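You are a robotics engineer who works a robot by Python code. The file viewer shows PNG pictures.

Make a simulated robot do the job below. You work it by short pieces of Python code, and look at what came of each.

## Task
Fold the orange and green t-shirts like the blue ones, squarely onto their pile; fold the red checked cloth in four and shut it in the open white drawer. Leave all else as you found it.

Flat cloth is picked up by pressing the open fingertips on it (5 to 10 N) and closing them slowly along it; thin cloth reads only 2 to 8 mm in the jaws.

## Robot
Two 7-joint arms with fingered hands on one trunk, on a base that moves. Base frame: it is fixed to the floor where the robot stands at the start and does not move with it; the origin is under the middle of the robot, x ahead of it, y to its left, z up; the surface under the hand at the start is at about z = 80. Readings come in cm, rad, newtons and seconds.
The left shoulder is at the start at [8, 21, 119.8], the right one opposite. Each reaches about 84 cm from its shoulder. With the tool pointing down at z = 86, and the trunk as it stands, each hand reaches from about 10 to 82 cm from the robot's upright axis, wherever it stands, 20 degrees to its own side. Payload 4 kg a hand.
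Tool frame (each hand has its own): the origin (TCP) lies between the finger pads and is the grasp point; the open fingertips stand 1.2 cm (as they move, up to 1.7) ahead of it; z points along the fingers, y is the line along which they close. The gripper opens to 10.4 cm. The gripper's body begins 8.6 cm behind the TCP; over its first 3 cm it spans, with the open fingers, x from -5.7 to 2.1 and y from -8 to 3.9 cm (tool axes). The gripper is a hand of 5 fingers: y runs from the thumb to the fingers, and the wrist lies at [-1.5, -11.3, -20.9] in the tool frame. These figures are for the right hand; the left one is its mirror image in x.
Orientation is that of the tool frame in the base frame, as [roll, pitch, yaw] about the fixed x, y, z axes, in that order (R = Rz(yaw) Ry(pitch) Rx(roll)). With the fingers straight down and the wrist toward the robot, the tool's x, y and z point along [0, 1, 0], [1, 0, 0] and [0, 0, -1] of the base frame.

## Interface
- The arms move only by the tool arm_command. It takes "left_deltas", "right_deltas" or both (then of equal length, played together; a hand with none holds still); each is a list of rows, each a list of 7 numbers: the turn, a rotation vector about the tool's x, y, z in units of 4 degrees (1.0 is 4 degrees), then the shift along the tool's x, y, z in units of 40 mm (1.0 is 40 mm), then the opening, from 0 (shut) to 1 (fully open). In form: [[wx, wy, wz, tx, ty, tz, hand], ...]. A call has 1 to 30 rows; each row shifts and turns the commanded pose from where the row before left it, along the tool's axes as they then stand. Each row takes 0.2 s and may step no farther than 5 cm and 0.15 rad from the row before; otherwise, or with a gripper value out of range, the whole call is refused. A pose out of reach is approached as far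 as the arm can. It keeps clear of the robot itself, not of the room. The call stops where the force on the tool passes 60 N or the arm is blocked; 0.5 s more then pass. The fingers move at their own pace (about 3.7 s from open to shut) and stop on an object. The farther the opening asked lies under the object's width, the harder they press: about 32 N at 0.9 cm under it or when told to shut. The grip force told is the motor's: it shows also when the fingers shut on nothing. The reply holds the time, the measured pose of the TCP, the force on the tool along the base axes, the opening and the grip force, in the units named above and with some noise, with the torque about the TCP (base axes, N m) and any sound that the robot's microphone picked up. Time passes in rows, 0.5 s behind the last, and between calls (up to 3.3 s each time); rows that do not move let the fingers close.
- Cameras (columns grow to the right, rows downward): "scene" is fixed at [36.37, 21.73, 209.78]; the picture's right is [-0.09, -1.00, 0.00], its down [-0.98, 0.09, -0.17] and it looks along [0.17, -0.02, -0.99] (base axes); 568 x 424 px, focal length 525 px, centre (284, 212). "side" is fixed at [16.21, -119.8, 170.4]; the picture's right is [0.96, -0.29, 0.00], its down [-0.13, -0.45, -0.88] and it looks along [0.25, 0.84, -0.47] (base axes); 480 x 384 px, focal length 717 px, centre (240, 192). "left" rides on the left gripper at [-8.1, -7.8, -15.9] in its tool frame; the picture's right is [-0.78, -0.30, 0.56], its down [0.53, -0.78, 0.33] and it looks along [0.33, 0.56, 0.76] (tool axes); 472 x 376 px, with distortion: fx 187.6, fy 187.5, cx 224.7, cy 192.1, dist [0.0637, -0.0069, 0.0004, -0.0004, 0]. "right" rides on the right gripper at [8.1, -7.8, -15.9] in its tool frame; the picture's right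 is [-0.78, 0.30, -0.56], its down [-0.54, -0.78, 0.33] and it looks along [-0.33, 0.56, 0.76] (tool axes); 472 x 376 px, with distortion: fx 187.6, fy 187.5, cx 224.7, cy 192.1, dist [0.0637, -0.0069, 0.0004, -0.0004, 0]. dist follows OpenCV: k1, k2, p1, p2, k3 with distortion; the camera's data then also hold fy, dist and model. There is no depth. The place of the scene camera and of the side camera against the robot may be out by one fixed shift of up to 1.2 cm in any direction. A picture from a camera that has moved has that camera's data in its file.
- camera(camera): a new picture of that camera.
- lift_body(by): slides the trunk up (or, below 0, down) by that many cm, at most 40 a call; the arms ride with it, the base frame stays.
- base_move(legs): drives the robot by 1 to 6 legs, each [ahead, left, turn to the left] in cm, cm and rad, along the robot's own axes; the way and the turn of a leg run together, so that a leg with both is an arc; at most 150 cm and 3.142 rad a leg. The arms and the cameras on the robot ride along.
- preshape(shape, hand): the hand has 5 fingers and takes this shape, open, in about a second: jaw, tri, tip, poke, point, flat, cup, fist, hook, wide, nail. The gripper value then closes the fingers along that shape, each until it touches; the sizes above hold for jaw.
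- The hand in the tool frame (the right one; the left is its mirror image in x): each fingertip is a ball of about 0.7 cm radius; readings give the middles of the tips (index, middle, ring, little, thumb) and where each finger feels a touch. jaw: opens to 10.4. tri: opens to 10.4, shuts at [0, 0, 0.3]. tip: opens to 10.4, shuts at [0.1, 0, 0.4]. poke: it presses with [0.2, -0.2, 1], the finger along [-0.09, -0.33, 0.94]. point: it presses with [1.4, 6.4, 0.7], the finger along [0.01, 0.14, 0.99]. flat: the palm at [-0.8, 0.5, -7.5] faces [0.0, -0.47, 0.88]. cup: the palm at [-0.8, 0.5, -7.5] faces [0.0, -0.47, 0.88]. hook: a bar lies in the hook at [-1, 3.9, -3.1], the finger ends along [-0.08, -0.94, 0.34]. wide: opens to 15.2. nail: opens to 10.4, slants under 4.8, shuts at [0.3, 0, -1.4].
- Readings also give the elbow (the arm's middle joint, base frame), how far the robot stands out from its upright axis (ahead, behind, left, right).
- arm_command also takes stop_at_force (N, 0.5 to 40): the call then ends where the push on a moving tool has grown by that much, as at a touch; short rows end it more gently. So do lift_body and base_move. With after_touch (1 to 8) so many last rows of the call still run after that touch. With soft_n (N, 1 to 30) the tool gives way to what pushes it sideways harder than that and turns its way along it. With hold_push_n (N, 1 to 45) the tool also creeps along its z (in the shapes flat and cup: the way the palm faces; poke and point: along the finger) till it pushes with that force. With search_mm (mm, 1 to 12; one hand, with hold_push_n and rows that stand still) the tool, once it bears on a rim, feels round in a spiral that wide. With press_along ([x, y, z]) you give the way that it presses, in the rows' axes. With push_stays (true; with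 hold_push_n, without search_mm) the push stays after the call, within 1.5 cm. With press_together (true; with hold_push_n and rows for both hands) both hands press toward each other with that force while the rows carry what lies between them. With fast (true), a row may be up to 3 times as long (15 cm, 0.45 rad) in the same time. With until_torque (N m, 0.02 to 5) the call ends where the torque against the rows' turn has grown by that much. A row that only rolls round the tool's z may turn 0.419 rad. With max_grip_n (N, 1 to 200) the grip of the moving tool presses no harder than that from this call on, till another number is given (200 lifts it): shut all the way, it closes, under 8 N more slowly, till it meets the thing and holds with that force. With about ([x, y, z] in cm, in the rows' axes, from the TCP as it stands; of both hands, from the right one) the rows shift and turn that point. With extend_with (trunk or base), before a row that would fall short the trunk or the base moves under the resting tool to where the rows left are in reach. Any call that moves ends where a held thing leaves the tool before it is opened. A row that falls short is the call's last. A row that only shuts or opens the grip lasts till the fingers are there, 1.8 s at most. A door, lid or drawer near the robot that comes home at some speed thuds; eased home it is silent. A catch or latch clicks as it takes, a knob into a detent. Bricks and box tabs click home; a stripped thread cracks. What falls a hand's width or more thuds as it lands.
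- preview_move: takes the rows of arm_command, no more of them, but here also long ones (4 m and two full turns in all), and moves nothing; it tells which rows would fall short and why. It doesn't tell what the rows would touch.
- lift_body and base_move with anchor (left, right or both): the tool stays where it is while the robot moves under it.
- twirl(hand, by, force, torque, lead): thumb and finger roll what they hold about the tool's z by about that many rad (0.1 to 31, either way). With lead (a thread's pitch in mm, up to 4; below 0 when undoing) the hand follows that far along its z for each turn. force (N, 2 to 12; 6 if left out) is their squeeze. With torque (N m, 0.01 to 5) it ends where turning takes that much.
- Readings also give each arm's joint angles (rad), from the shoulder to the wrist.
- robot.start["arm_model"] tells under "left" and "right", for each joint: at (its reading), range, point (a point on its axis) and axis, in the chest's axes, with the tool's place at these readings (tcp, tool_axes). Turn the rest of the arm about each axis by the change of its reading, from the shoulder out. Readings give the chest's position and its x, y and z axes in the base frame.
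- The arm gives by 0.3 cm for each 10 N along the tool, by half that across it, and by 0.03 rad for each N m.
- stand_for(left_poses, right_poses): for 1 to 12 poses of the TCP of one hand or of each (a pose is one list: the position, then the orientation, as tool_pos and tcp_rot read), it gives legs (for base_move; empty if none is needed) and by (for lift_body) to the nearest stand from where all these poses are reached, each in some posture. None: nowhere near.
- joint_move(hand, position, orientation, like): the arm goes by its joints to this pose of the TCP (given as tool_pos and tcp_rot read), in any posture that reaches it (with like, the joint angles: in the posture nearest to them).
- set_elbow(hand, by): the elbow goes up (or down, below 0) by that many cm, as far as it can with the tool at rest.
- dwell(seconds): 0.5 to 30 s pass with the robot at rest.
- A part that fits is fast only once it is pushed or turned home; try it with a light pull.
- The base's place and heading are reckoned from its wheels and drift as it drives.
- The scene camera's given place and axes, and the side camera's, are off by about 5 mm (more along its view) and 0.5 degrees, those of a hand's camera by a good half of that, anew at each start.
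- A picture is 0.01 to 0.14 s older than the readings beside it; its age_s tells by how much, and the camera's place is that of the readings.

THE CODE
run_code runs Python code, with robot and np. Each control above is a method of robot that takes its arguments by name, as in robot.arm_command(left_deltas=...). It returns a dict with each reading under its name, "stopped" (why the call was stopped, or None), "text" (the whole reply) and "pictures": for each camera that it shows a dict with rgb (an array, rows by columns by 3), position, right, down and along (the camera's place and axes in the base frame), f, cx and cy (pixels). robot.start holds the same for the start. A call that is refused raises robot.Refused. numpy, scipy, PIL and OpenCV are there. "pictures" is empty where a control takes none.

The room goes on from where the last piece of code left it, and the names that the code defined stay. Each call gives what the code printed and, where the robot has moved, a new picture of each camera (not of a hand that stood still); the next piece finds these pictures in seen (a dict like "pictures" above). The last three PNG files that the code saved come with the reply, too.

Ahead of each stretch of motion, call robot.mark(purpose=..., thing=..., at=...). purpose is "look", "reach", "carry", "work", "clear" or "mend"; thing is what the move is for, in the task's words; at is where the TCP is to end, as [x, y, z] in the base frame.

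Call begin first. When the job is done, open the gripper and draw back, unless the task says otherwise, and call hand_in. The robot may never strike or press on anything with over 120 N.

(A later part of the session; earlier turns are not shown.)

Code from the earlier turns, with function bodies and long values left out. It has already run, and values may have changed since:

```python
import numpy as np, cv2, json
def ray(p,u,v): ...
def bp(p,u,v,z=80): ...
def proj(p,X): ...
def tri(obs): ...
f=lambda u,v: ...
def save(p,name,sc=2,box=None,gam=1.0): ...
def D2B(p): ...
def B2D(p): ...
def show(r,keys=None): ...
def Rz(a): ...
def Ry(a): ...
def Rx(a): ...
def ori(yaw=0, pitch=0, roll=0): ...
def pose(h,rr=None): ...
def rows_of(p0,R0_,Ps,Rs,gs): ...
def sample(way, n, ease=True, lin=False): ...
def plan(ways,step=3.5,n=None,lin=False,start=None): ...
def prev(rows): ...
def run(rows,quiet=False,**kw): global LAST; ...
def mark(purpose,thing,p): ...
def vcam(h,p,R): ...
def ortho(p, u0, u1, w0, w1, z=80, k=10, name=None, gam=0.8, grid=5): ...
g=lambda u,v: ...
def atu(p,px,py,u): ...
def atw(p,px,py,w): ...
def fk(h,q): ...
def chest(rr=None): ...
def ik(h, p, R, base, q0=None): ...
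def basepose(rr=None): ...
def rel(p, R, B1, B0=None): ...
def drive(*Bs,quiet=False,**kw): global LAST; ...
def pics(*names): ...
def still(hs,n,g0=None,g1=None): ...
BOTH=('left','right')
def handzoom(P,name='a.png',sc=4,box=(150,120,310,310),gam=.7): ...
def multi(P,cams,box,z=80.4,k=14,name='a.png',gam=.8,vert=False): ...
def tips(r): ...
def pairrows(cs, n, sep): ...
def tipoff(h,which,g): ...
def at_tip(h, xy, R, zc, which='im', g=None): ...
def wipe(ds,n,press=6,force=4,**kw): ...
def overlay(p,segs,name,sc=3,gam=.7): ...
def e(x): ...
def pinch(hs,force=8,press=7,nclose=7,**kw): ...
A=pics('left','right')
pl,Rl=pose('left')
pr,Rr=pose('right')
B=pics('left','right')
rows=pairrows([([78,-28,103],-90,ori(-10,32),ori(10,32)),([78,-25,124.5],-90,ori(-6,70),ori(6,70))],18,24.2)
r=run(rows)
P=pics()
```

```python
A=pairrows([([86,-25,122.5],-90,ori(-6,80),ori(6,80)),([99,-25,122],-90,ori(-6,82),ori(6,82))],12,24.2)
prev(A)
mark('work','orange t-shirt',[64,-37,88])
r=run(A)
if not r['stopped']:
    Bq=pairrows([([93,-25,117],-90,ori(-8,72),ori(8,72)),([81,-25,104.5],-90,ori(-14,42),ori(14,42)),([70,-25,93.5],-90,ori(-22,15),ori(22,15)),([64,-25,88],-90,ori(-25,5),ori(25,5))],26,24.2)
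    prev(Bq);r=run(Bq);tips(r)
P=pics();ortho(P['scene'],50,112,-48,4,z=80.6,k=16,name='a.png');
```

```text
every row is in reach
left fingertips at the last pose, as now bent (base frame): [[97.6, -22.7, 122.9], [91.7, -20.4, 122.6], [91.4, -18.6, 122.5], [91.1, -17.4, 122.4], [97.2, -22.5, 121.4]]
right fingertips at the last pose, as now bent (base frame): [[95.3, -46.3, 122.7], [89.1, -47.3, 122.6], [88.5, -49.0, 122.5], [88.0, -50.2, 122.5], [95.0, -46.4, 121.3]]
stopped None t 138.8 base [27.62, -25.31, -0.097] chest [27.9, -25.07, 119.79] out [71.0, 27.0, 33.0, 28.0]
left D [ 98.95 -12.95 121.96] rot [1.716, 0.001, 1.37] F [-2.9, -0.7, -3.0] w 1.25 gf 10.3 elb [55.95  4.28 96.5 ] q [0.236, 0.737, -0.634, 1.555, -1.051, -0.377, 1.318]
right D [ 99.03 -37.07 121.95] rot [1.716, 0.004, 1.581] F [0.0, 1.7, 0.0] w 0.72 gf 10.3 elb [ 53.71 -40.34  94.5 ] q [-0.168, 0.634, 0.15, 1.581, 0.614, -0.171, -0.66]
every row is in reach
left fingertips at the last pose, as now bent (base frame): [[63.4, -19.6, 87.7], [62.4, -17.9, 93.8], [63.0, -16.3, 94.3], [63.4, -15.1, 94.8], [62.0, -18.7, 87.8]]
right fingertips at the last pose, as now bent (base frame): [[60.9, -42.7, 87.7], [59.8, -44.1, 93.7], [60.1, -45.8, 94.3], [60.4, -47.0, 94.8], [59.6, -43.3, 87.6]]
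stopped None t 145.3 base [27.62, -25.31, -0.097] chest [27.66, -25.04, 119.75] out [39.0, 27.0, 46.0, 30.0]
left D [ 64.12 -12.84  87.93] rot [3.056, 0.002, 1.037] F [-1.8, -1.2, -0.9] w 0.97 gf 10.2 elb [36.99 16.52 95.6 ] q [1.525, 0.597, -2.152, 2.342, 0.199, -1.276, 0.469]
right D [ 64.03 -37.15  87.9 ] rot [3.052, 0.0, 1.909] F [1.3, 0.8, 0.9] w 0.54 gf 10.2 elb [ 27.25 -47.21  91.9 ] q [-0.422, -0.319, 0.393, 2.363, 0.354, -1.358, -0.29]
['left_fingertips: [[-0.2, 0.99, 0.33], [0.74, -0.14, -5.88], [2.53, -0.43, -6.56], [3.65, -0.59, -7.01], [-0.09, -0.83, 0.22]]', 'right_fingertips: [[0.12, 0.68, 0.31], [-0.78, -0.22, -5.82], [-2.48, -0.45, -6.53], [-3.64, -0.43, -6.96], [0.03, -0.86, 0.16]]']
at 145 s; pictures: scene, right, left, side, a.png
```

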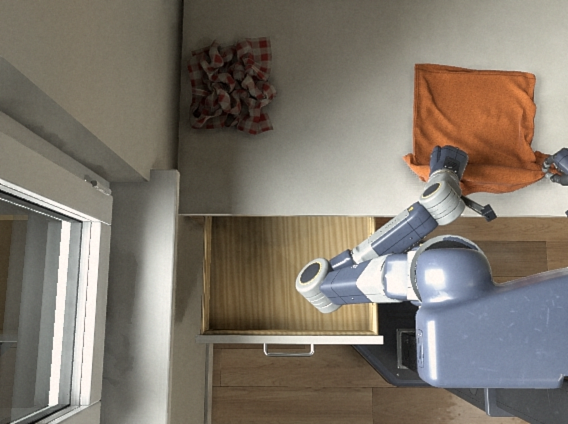

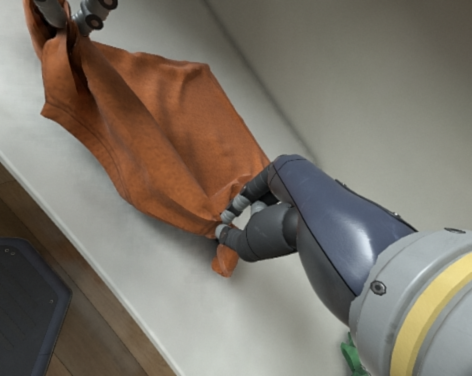

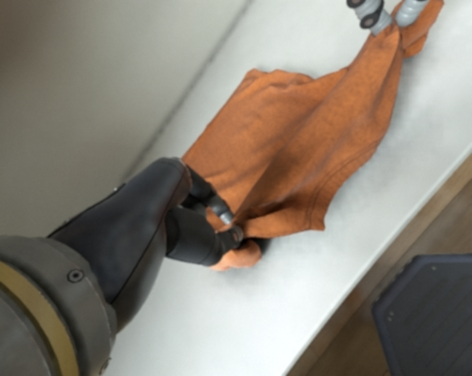

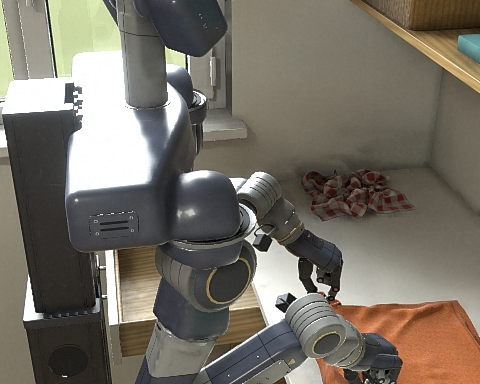

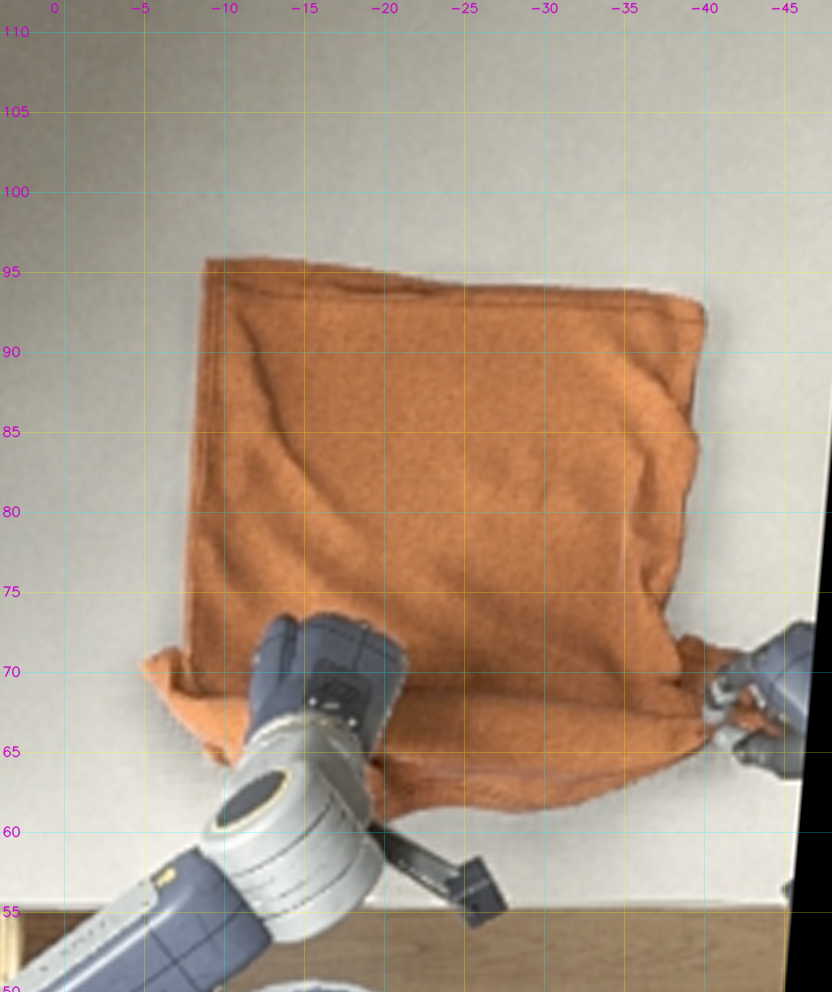

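```python
A=pairrows([([63,-25,90.8],-90,ori(-22,-3),ori(22,-3)),([66.5,-25,86.3],-90,ori(-20,-8),ori(20,-8)),([70,-25,82.3],-90,ori(-18,-8),ori(18,-8))],14,24.4)
prev(A)
mark('work','orange t-shirt',[70,-37,82.3])
r=run(A);tips(r)
P=pics();multi(P,['left','right'],(54,84,-48,-4),z=80.7,k=17,name='a.png')
```

```text
every row is in reach
left fingertips at the last pose, as now bent (base frame): [[69.2, -19.9, 81.9], [69.3, -18.9, 88.2], [69.9, -17.3, 88.8], [70.3, -16.2, 89.3], [67.7, -19.2, 82.2]]
right fingertips at the last pose, as now bent (base frame): [[66.8, -43.5, 81.9], [66.9, -44.4, 88.2], [67.2, -46.0, 88.8], [67.4, -47.2, 89.3], [65.4, -43.9, 82.2]]
stopped None t 148.7 base [27.62, -25.31, -0.097] chest [27.71, -25.06, 119.83] out [46.0, 27.0, 38.0, 30.0]
left D [ 70.06 -12.81  82.32] rot [-3.011, -0.002, 1.155] F [-0.5, -1.1, 0.3] w 0.97 gf 9.6 elb [41.47  8.61 91.7 ] q [1.033, 0.354, -1.552, 1.972, 0.213, -1.466, 0.323]
right D [ 70.1  -37.17  82.34] rot [-3.007, 0.002, 1.796] F [-0.6, 1.3, 1.8] w 0.54 gf 9.8 elb [ 36.31 -43.22  89.8 ] q [-0.459, 0.019, 0.377, 2.002, 0.108, -1.52, -0.222]
['left_fingertips: [[-0.2, 0.99, 0.33], [0.74, -0.14, -5.88], [2.53, -0.43, -6.56], [3.65, -0.59, -7.01], [-0.09, -0.83, 0.22]]', 'right_fingertips: [[0.12, 0.68, 0.31], [-0.78, -0.22, -5.82], [-2.48, -0.45, -6.53], [-3.64, -0.43, -6.96], [0.03, -0.86, 0.16]]']
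at 149 s; pictures: scene, right, left, side, a.png
```

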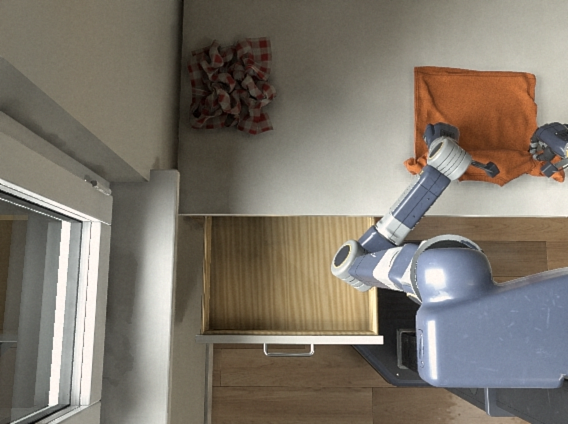

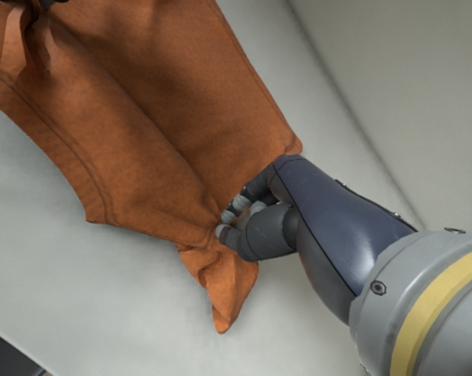

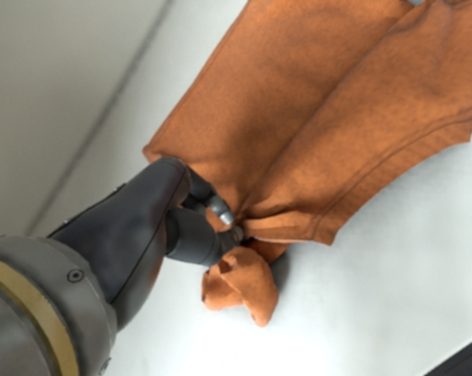

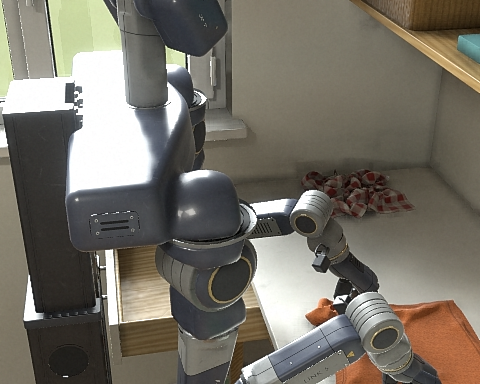

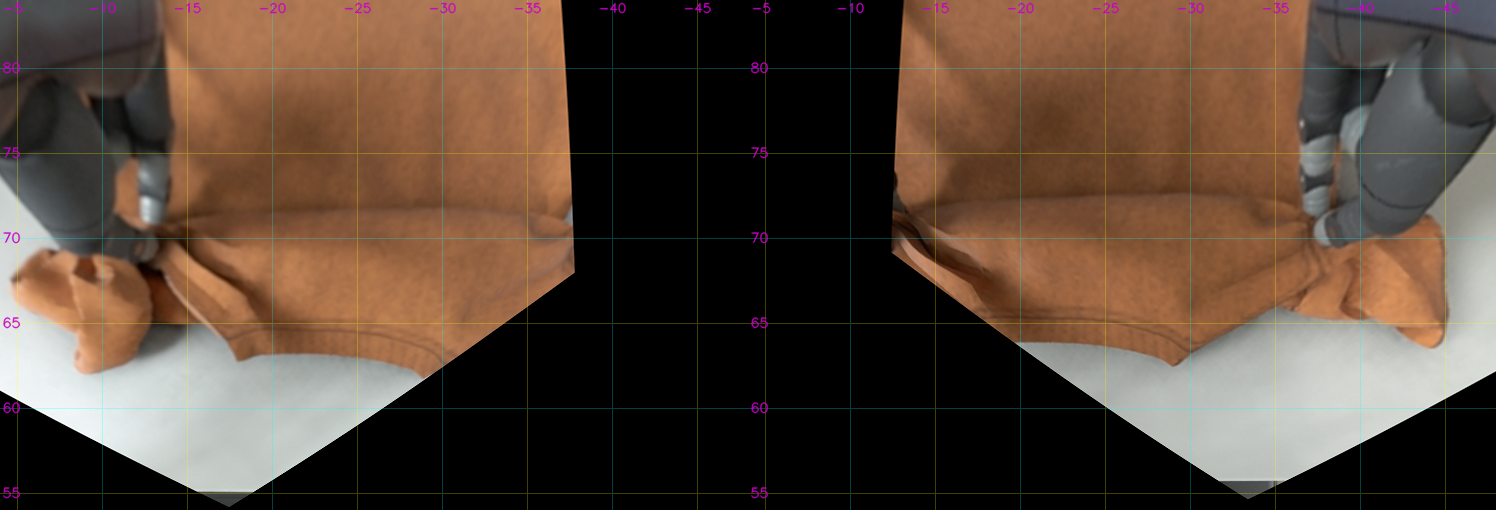

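```python
A=pairrows([([64,-25,82.3],-90,ori(-18,-8),ori(18,-8))],8,24.8)
mark('work','orange t-shirt',[64,-37.4,82.3])
r=run(A)
P=pics('left','right');multi(P,['left','right'],(52,78,-48,-4),z=80.7,k=17,name='a.png')
```

```text
stopped None t 150.7 base [27.62, -25.31, -0.097] chest [27.67, -25.06, 119.83] out [40.0, 27.0, 42.0, 30.0]
left D [ 64.03 -12.56  82.31] rot [-2.997, 0.003, 1.165] F [0.3, -1.7, 0.6] w 0.97 gf 10.5 elb [38.03 11.9  92.9 ] q [1.422, 0.422, -2.051, 2.145, 0.166, -1.466, 0.471]
right D [ 63.96 -37.41  82.3 ] rot [-3.0, 0.0, 1.787] F [1.1, 1.2, 0.1] w 0.54 gf 10.1 elb [ 30.2  -46.52  90.9 ] q [-0.475, -0.215, 0.325, 2.183, 0.134, -1.477, -0.115]
at 151 s; pictures: scene, right, left, side, a.png
```

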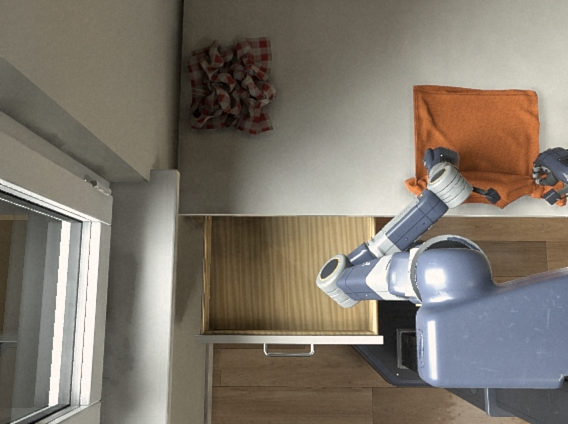

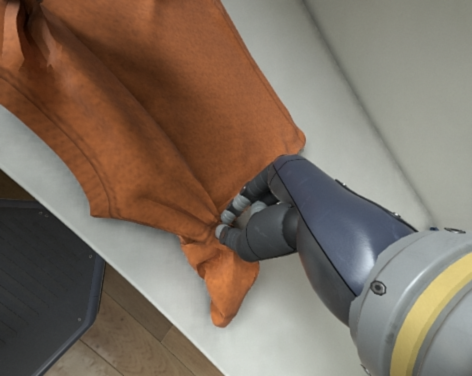

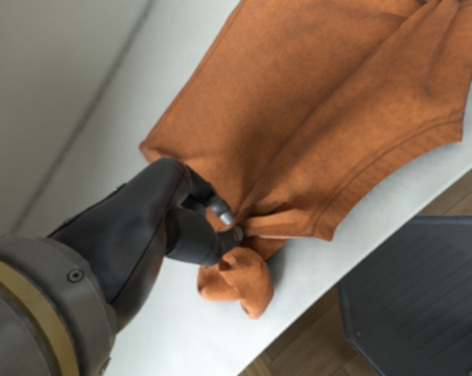

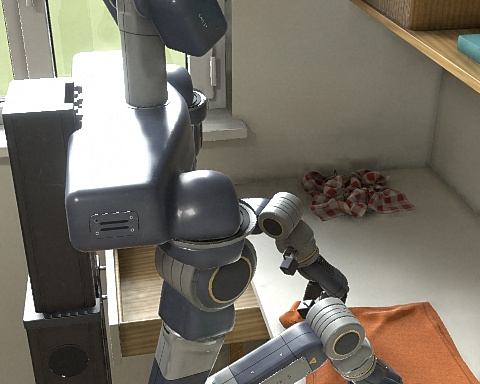

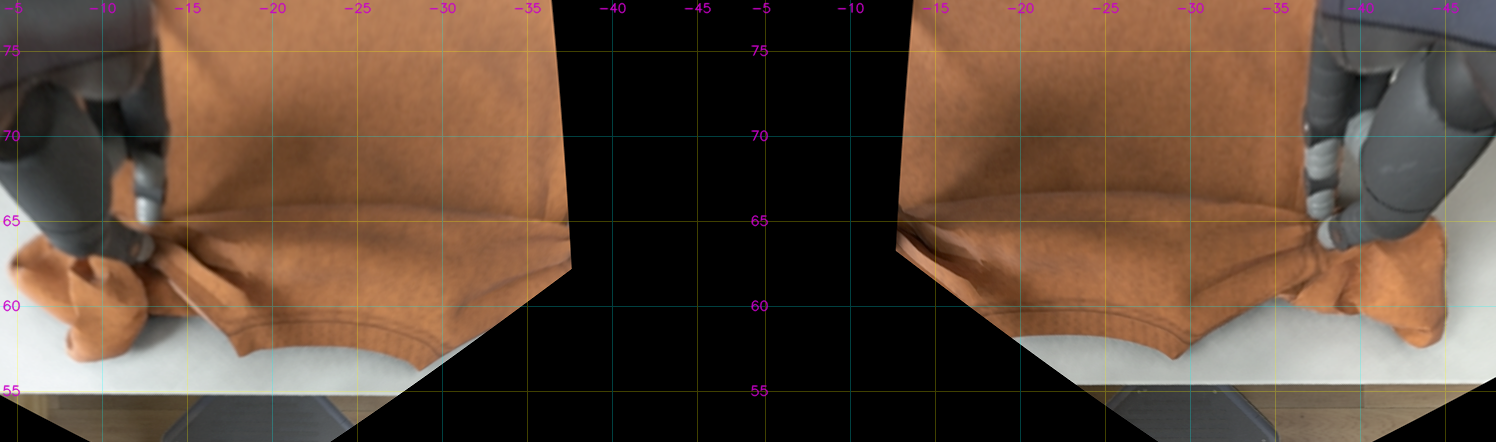

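```python
pl,Rl=pose('left');pr,Rr=pose('right')
mark('mend','orange t-shirt',[80,-23.8,81.3])
a=still(BOTH,2,0,.3)
rows=plan({'left':[(pl+[0,0,3.5],Rl,.45),([61,-19,88.5],ori(-55,0),.85),([58.4,-23.7,85.5],ori(-92,1),.95)],
           'right':[(pr+[0,0,3.5],Rr,.45),([73,-32,88.5],ori(40,0),.9),([80,-23.8,85],ori(60,1),1)]},step=2.6)
for h in BOTH: rows[h]=a[h]+[x[:6]+[max(x[6],.3)] for x in rows[h]]
prev(rows)
r=run(rows);tips(r)
P=pics();multi(P,['left','right'],(52,92,-46,-2),z=80.7,k=17,name='a.png')
```

```text
every row is in reach
left fingertips at the last pose, as now bent (base frame): [[55.5, -30.1, 85.2], [56.6, -29.0, 91.3], [58.3, -29.0, 91.9], [59.6, -29.0, 92.4], [55.8, -28.4, 85.2]]
right fingertips at the last pose, as now bent (base frame): [[77.7, -30.7, 84.6], [77.9, -32.1, 90.8], [79.1, -33.2, 91.4], [80.0, -34.0, 91.9], [76.9, -32.0, 84.7]]
stopped None t 156.2 base [27.62, -25.31, -0.097] chest [27.78, -25.04, 119.81] out [57.0, 27.0, 41.0, 30.0]
left D [ 58.34 -23.72  85.44] rot [3.126, -0.004, -0.129] F [-0.7, 0.0, 0.7] w 9.53 gf 0.0 elb [45.55 11.02 93.5 ] q [0.873, 0.499, -1.623, 2.035, 0.911, -1.398, -0.586]
right D [ 80.   -23.78  84.9 ] rot [3.124, -0.002, 2.519] F [-0.8, 0.4, 0.7] w 10.01 gf 0.1 elb [ 48.41 -37.43  92.3 ] q [-0.456, 0.48, 0.316, 1.511, 0.363, -1.534, -0.836]
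['left_fingertips: [[-0.02, 5.09, 0.4], [0.92, -0.42, -4.71], [2.55, -0.75, -5.49], [3.73, -0.89, -6.09], [0.07, -5.68, 0.2]]', 'right_fingertips: [[0.04, 5.63, 0.32], [-0.92, -0.4, -4.68], [-2.51, -0.7, -5.52], [-3.58, -0.78, -6.2], [0.02, -5.9, 0.16]]']
at 156 s; pictures: scene, right, left, side, a.png
```

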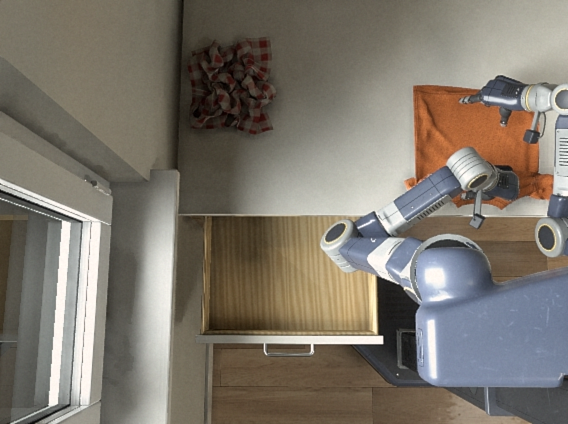

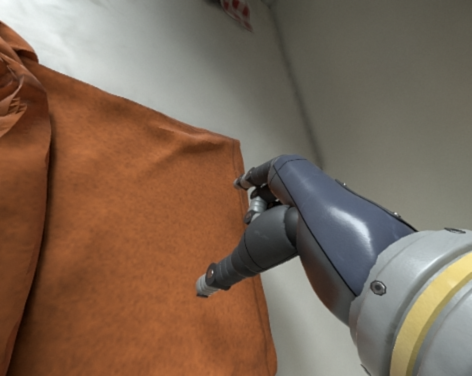

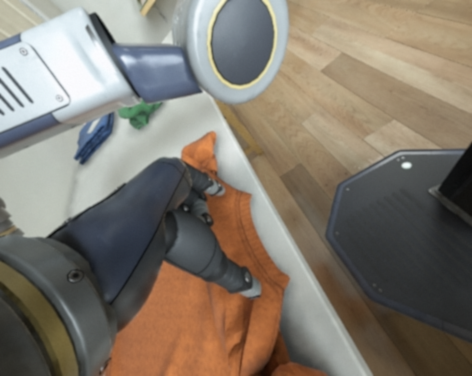

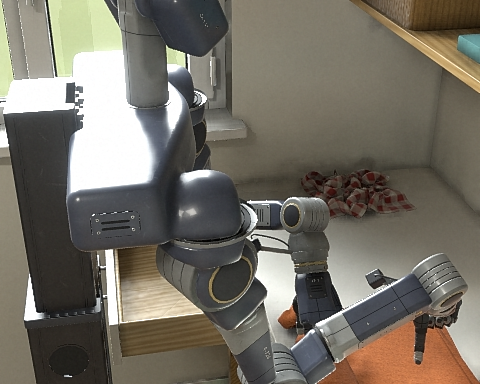

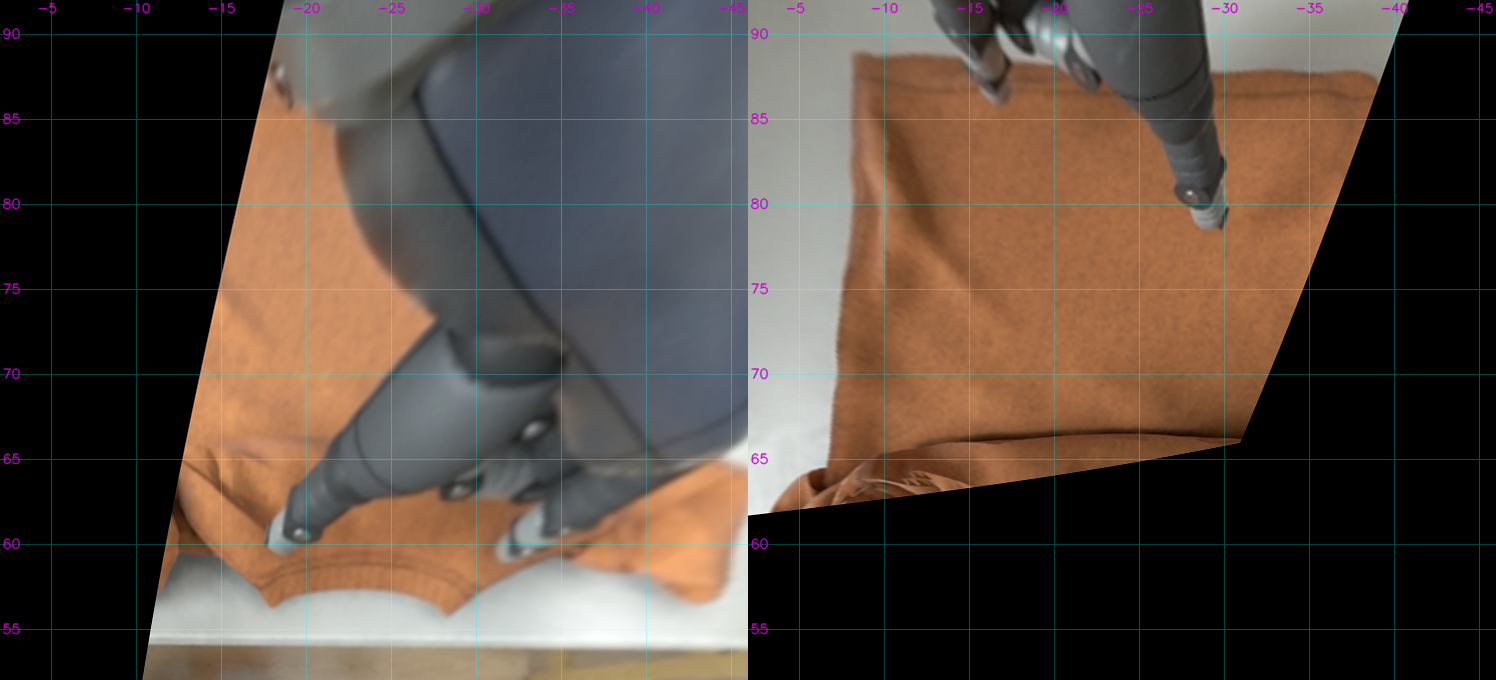

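```python
mark('mend','orange t-shirt',[93,-23.8,81.2])
r=run(plan({'left':[([58.2,-23.4,82.1],None)],'right':[([80,-23.8,81.9],None)]},n=2),quiet=True)
r=wipe({'left':(0,0),'right':(13,0)},16,press=7,force=7)
P=pics();multi(P,['left','right'],(52,106,-48,0),z=80.7,k=15,name='a.png')
```

```text
stopped None t 162.1 base [27.62, -25.31, -0.097] chest [27.67, -25.03, 119.81] out [70.0, 27.0, 41.0, 29.0]
left D [ 58.15 -23.39  81.1 ] rot [3.133, -0.002, -0.126] F [-1.1, 0.5, 6.4] w 9.31 gf 0.2 elb [43.29 11.6  93.2 ] q [1.031, 0.466, -1.815, 1.953, 0.869, -1.286, -0.684]
right D [ 93.06 -23.75  81.12] rot [3.121, -0.003, 2.519] F [-2.9, 2.3, 5.4] w 8.96 gf 0.1 elb [ 58.49 -36.76  99.  ] q [-0.279, 0.871, 0.29, 0.75, 0.349, -1.234, -1.052]
at 163 s; pictures: scene, right, left, side, a.png
```

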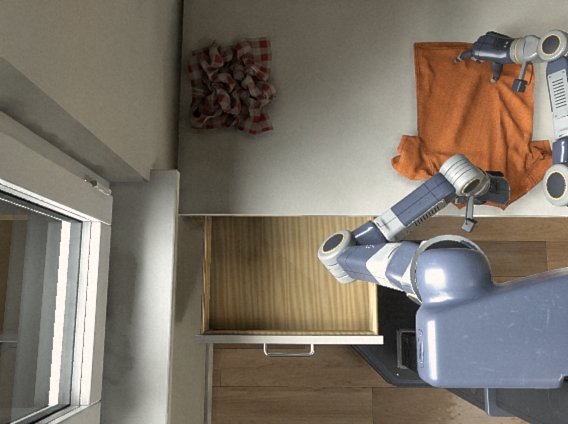

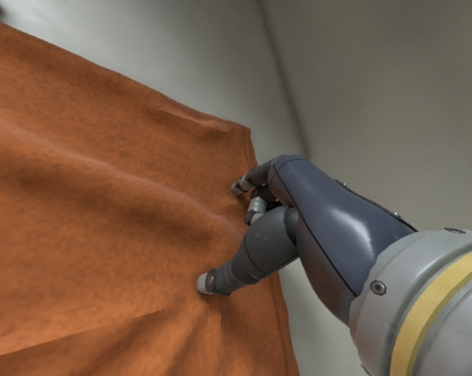

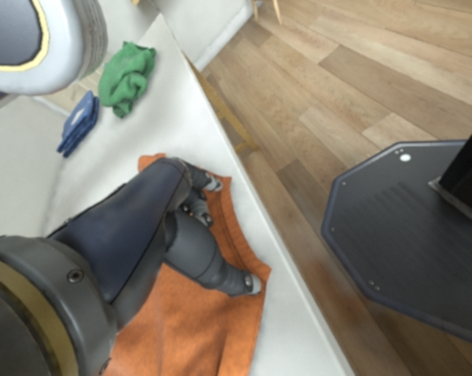

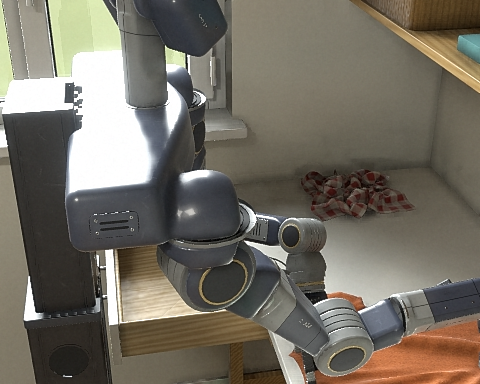

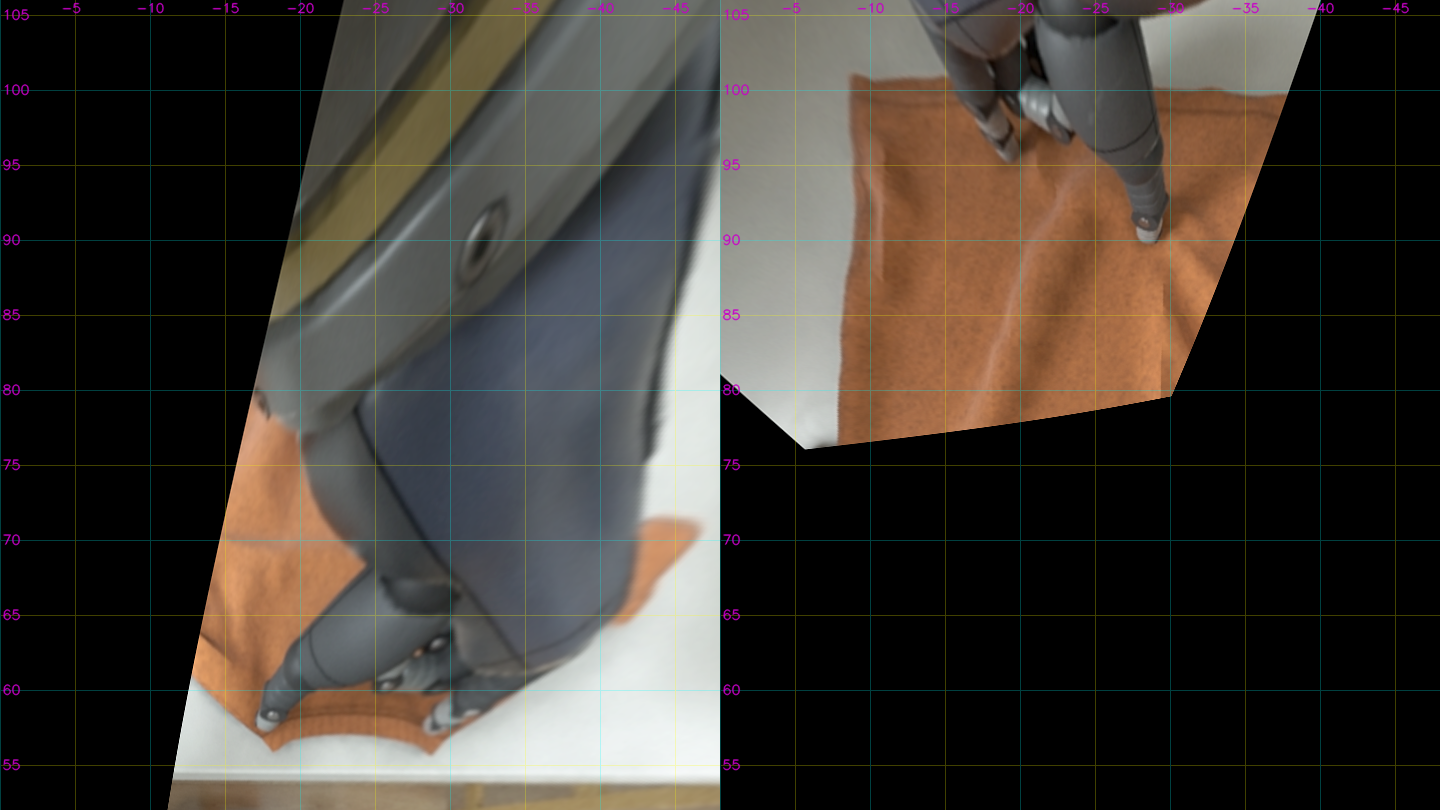

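```python
pl,Rl=pose('left');pr,Rr=pose('right')
mark('mend','orange t-shirt',[72,-48,92])
rows=plan({'left':[(pl+[0,0,4],Rl,.95),([65,-9,91],ori(-45,0),.5),([73,2,92],ori(-15,0),.3)],'right':[(pr+[0,0,4],Rr,1),([83,-38,91],ori(35,0),.5),([73,-49,92],ori(15,0),.3)]},step=3)
prev(rows);r=run(rows)
P=pics();multi(P,['left','right'],(52,106,-54,6),z=80.7,k=13,name='a.png');ortho(P['scene'],50,108,-48,6,z=80.6,k=16,name='b.png');
```

```text
every row is in reach
left fingertips at the last pose, as now bent (base frame): [[78.5, -7.1, 91.4], [73.0, -4.0, 96.2], [73.3, -2.4, 97.0], [73.5, -1.2, 97.6], [67.9, -3.1, 91.4]]
right fingertips at the last pose, as now bent (base frame): [[73.0, -54.9, 91.3], [67.7, -56.7, 96.4], [67.7, -58.3, 97.2], [67.8, -59.4, 98.0], [62.4, -56.7, 91.6]]
stopped None t 166.5 base [27.62, -25.31, -0.097] chest [27.75, -25.04, 119.75] out [48.0, 27.0, 45.0, 36.0]
left D [73.25  2.02 91.52] rot [-3.14, 0.007, 1.208] F [-1.2, -0.5, -0.6] w 3.24 gf 0.0 elb [39.93 15.2  94.7 ] q [1.33, 0.606, -1.262, 2.079, 0.686, -1.51, 0.042]
right D [ 73.02 -48.99  91.71] rot [-3.14, 0.005, 1.737] F [0.4, 1.2, 0.2] w 4.32 gf 2.3 elb [ 45.39 -41.54  90.7 ] q [-0.096, 0.319, 0.548, 2.065, 0.257, -1.829, -0.607]
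at 167 s; pictures: scene, right, left, side, a.png, b.png
```

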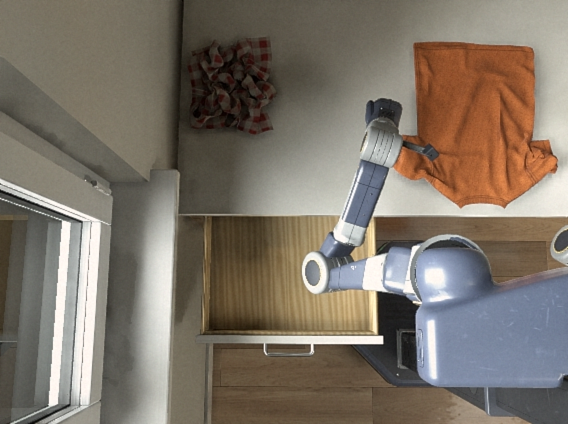

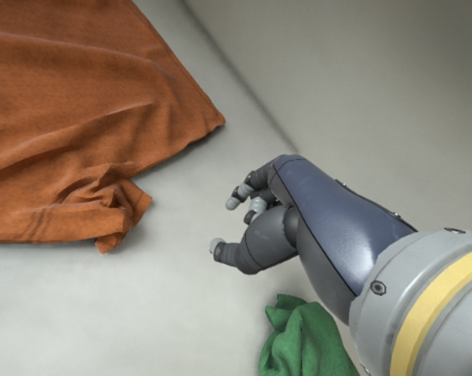

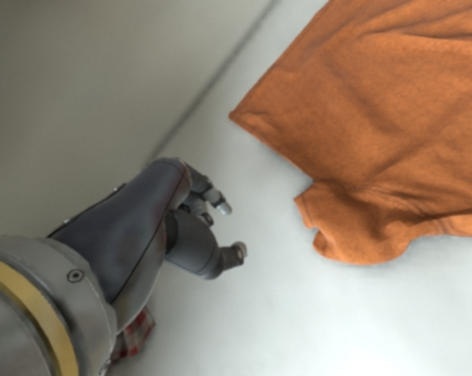

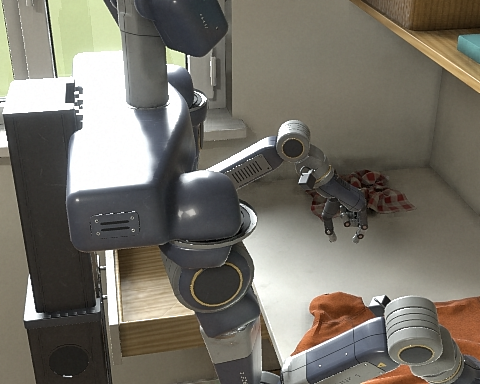

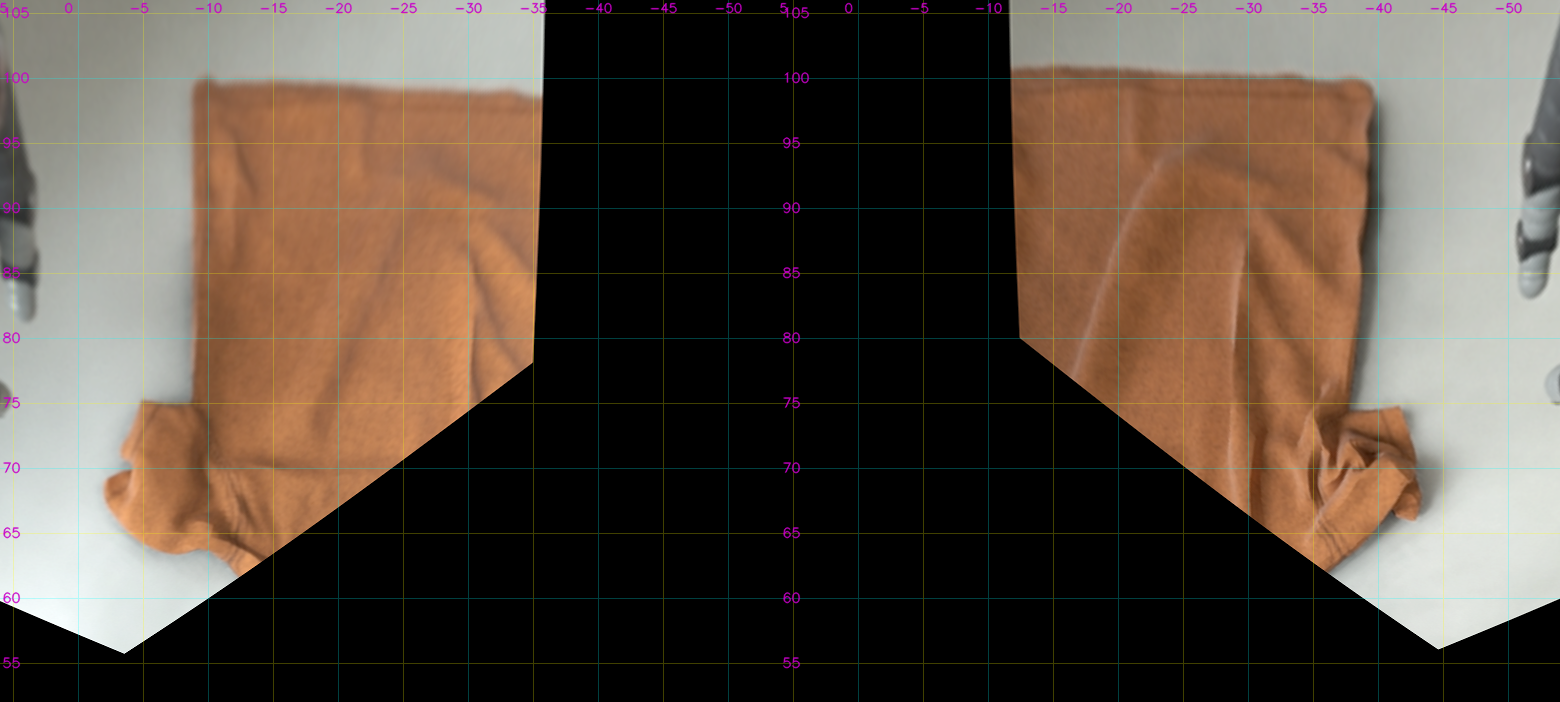

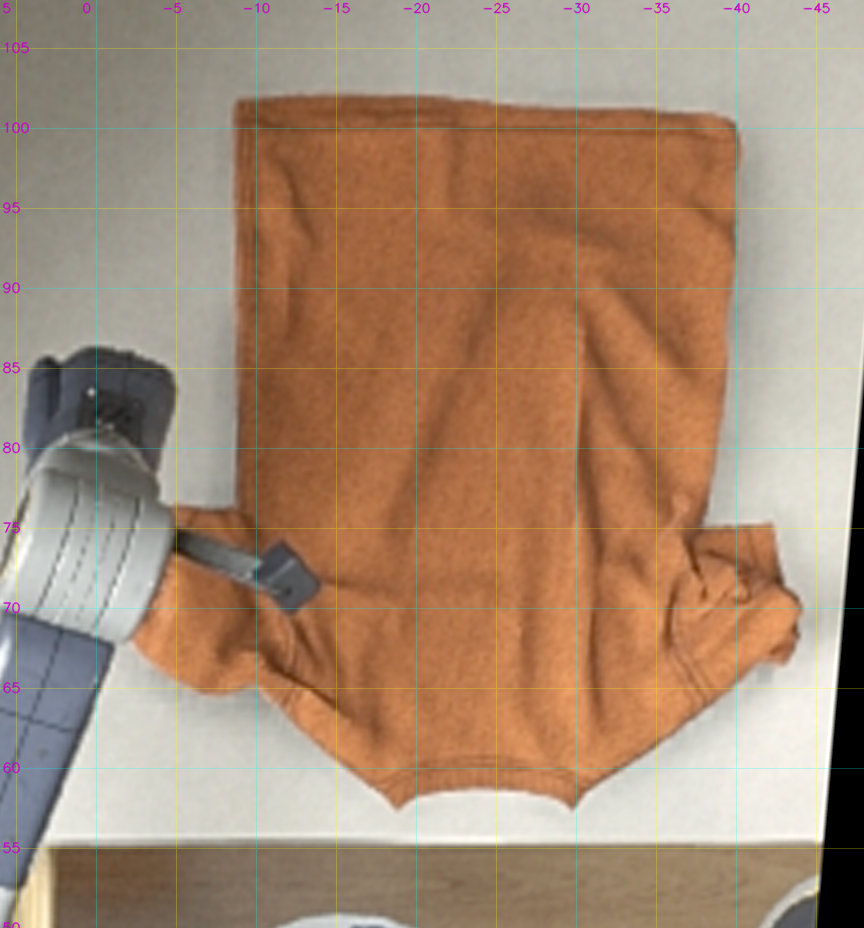

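```python
P10=P
save(P['left'],'a.png',8,(280,150,430,280),gam=.8)
save(P['right'],'b.png',9,(30,140,170,265),gam=.65)
save(P['side'],'c.png',10,(290,280,390,360),gam=.9)
```

```text
at 167 s; pictures: a.png, b.png, c.png
```

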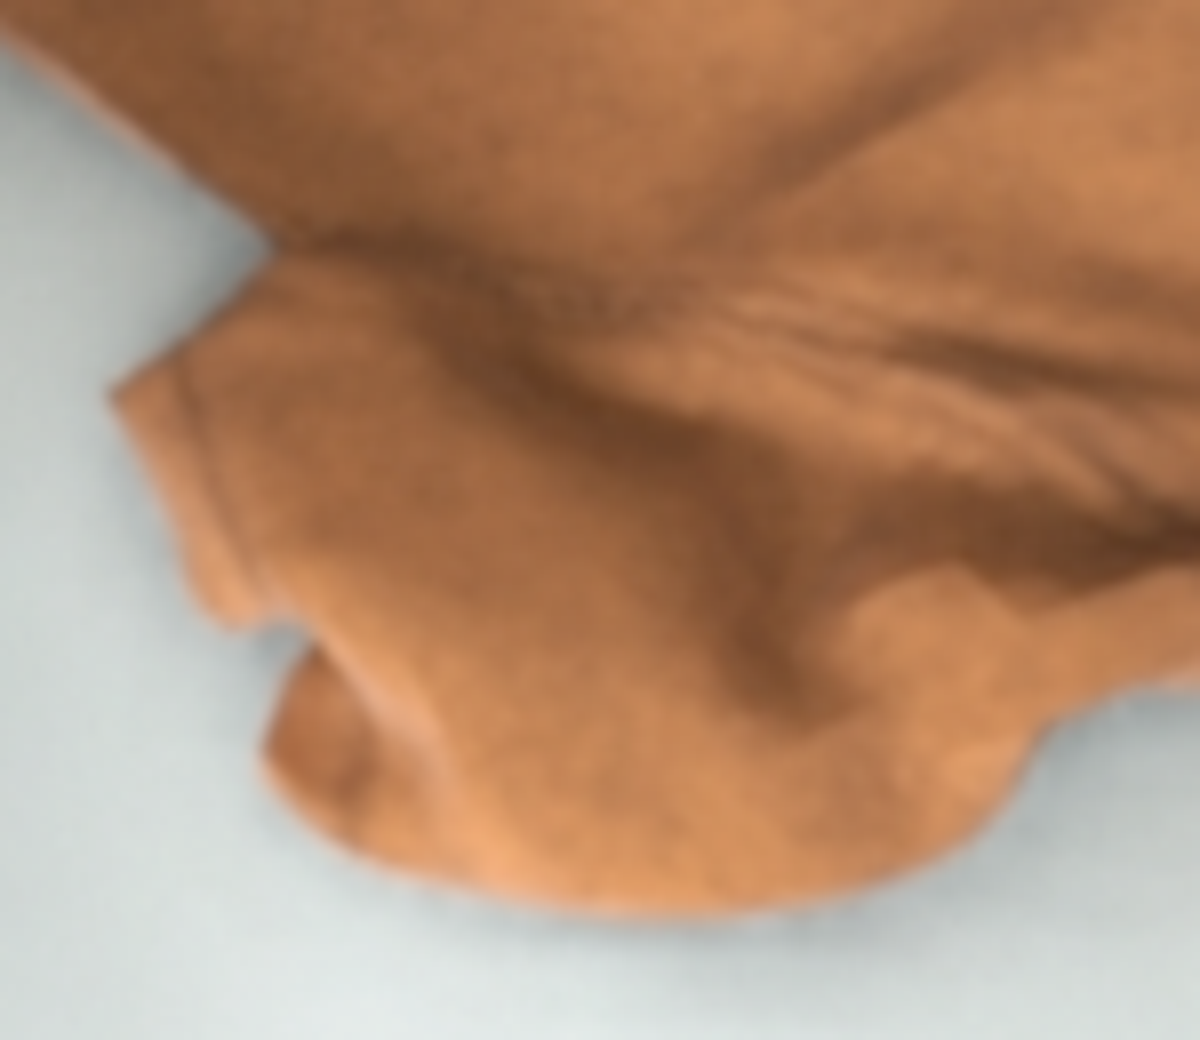

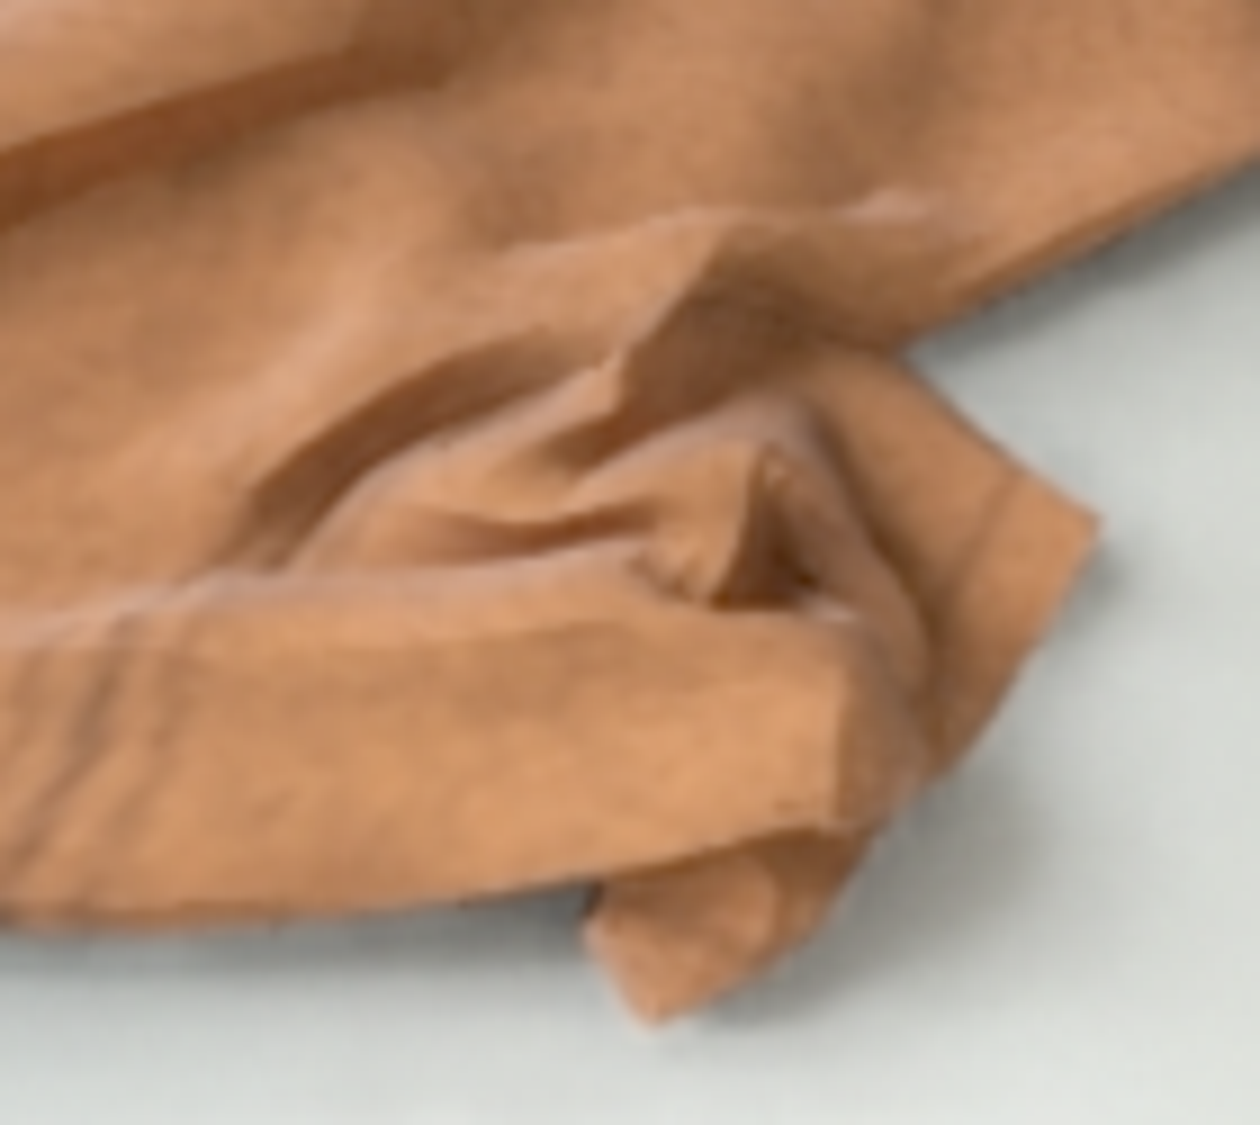

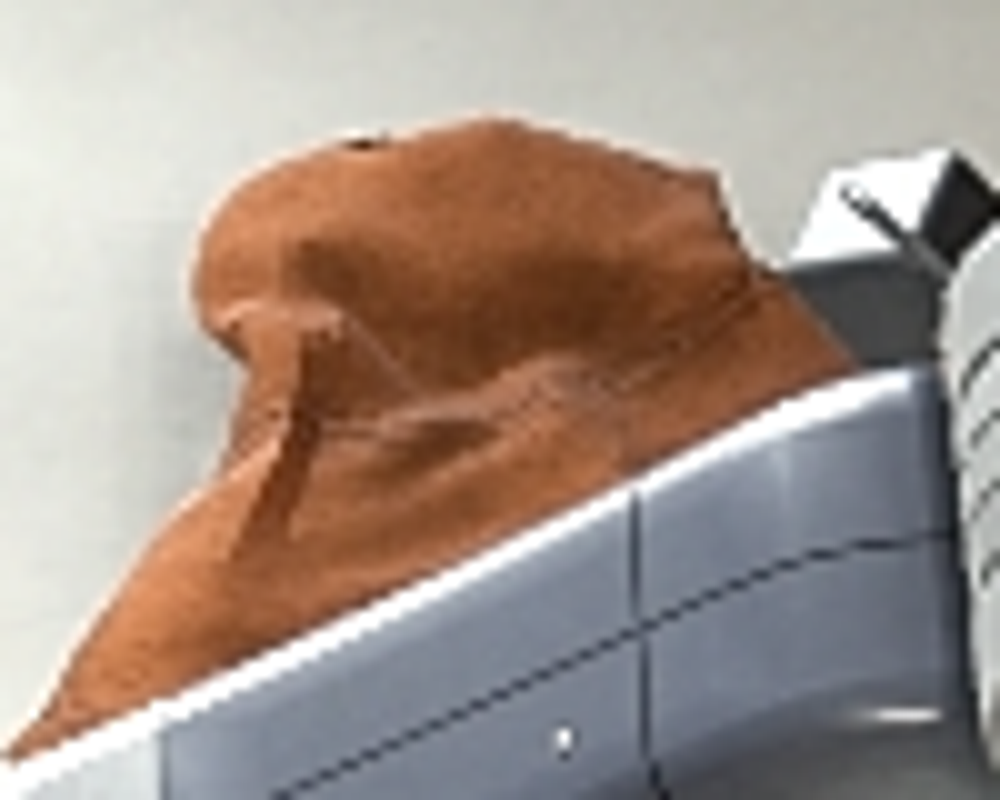

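```python
Rl=ori(-10,2);Rr=ori(6,2)
mark('work','orange t-shirt',[70.3,-44.5,81.2])
rows=plan({'left':[([69.5,-4,87],Rl,.42),([69.2,-5.1,82.4],Rl,.42)],'right':[([70.6,-42.2,87],Rr,.44),([70.3,-40.9,82.4],Rr,.44)]},step=2.2)
r=run(rows,quiet=True)
rows={'left':[[0]*6+[.42]]*8+[[0]*6+[float(x)] for x in np.linspace(.42,0,8)[1:]],'right':[[0]*6+[.44]]*15}
r=run(rows,hold_push_n=7);tips(r)
A=pics('left','right');handzoom(A,'a.png')
pl,Rl=pose('left');pr,Rr=pose('right')
r=run(plan({'left':[(pl+[-.3,1,1.0],Rl),(pl+[-.6,3.2,1.3],Rl)],'right':[(pr+[0,-3.3,0],Rr)]},n=8));tips(r)
P=pics();ortho(P['scene'],50,108,-48,6,z=80.6,k=16,name='b.png');multi(P,['left','right'],(52,106,-54,6),z=80.7,k=13,name='c.png')
```

```text
stopped None t 174.3 base [27.62, -25.31, -0.097] chest [27.55, -25.05, 119.83] out [46.0, 27.0, 45.0, 29.0]
left D [69.16 -5.25 81.14] rot [3.103, 0.002, 1.302] F [-1.6, -0.6, 7.8] w 1.34 gf 10.3 elb [33.65 15.7  95.4 ] q [1.716, 0.583, -2.15, 2.086, 0.188, -1.098, 0.476]
right D [ 70.31 -40.91  81.51] rot [3.105, 0.0, 1.58] F [0.5, -0.4, 6.0] w 4.67 gf 0.1 elb [ 30.6  -45.48  90.7 ] q [-0.382, -0.188, 0.349, 2.066, 0.096, -1.208, -0.045]
['left_fingertips: [[-0.07, 0.91, 0.04], [0.84, -0.33, -5.91], [2.53, -0.46, -6.6], [3.7, -0.6, -7.11], [0.01, -0.76, 0.1]]', 'right_fingertips: [[-0.03, 3.03, 0.4], [-0.92, -0.4, -4.68], [-2.51, -0.7, -5.52], [-3.57, -0.76, -6.19], [-0.04, -3.16, 0.31]]']
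stopped None t 176.3 base [27.62, -25.31, -0.097] chest [27.64, -24.96, 119.8] out [46.0, 27.0, 52.0, 29.0]
left D [68.55 -1.89 82.1 ] rot [3.105, 0.0, 1.302] F [-0.3, -1.7, -0.1] w 1.13 gf 10.1 elb [ 34.58  21.71 100.8 ] q [1.641, 0.848, -2.124, 2.124, 0.311, -1.002, 0.63]
right D [ 70.36 -43.95  81.54] rot [3.107, -0.004, 1.578] F [0.5, 3.7, 6.3] w 4.61 gf 0.0 elb [ 30.74 -44.86  90.6 ] q [-0.332, -0.182, 0.44, 2.059, 0.204, -1.223, -0.18]
['left_fingertips: [[-0.19, 0.91, 0.27], [0.84, -0.33, -5.91], [2.53, -0.46, -6.6], [3.7, -0.6, -7.11], [-0.11, -0.68, 0.1]]', 'right_fingertips: [[-0.03, 3.03, 0.4], [-0.92, -0.4, -4.68], [-2.51, -0.7, -5.52], [-3.57, -0.76, -6.19], [-0.04, -3.16, 0.31]]']
at 176 s; pictures: scene, right, left, side, a.png, b.png, c.png
```

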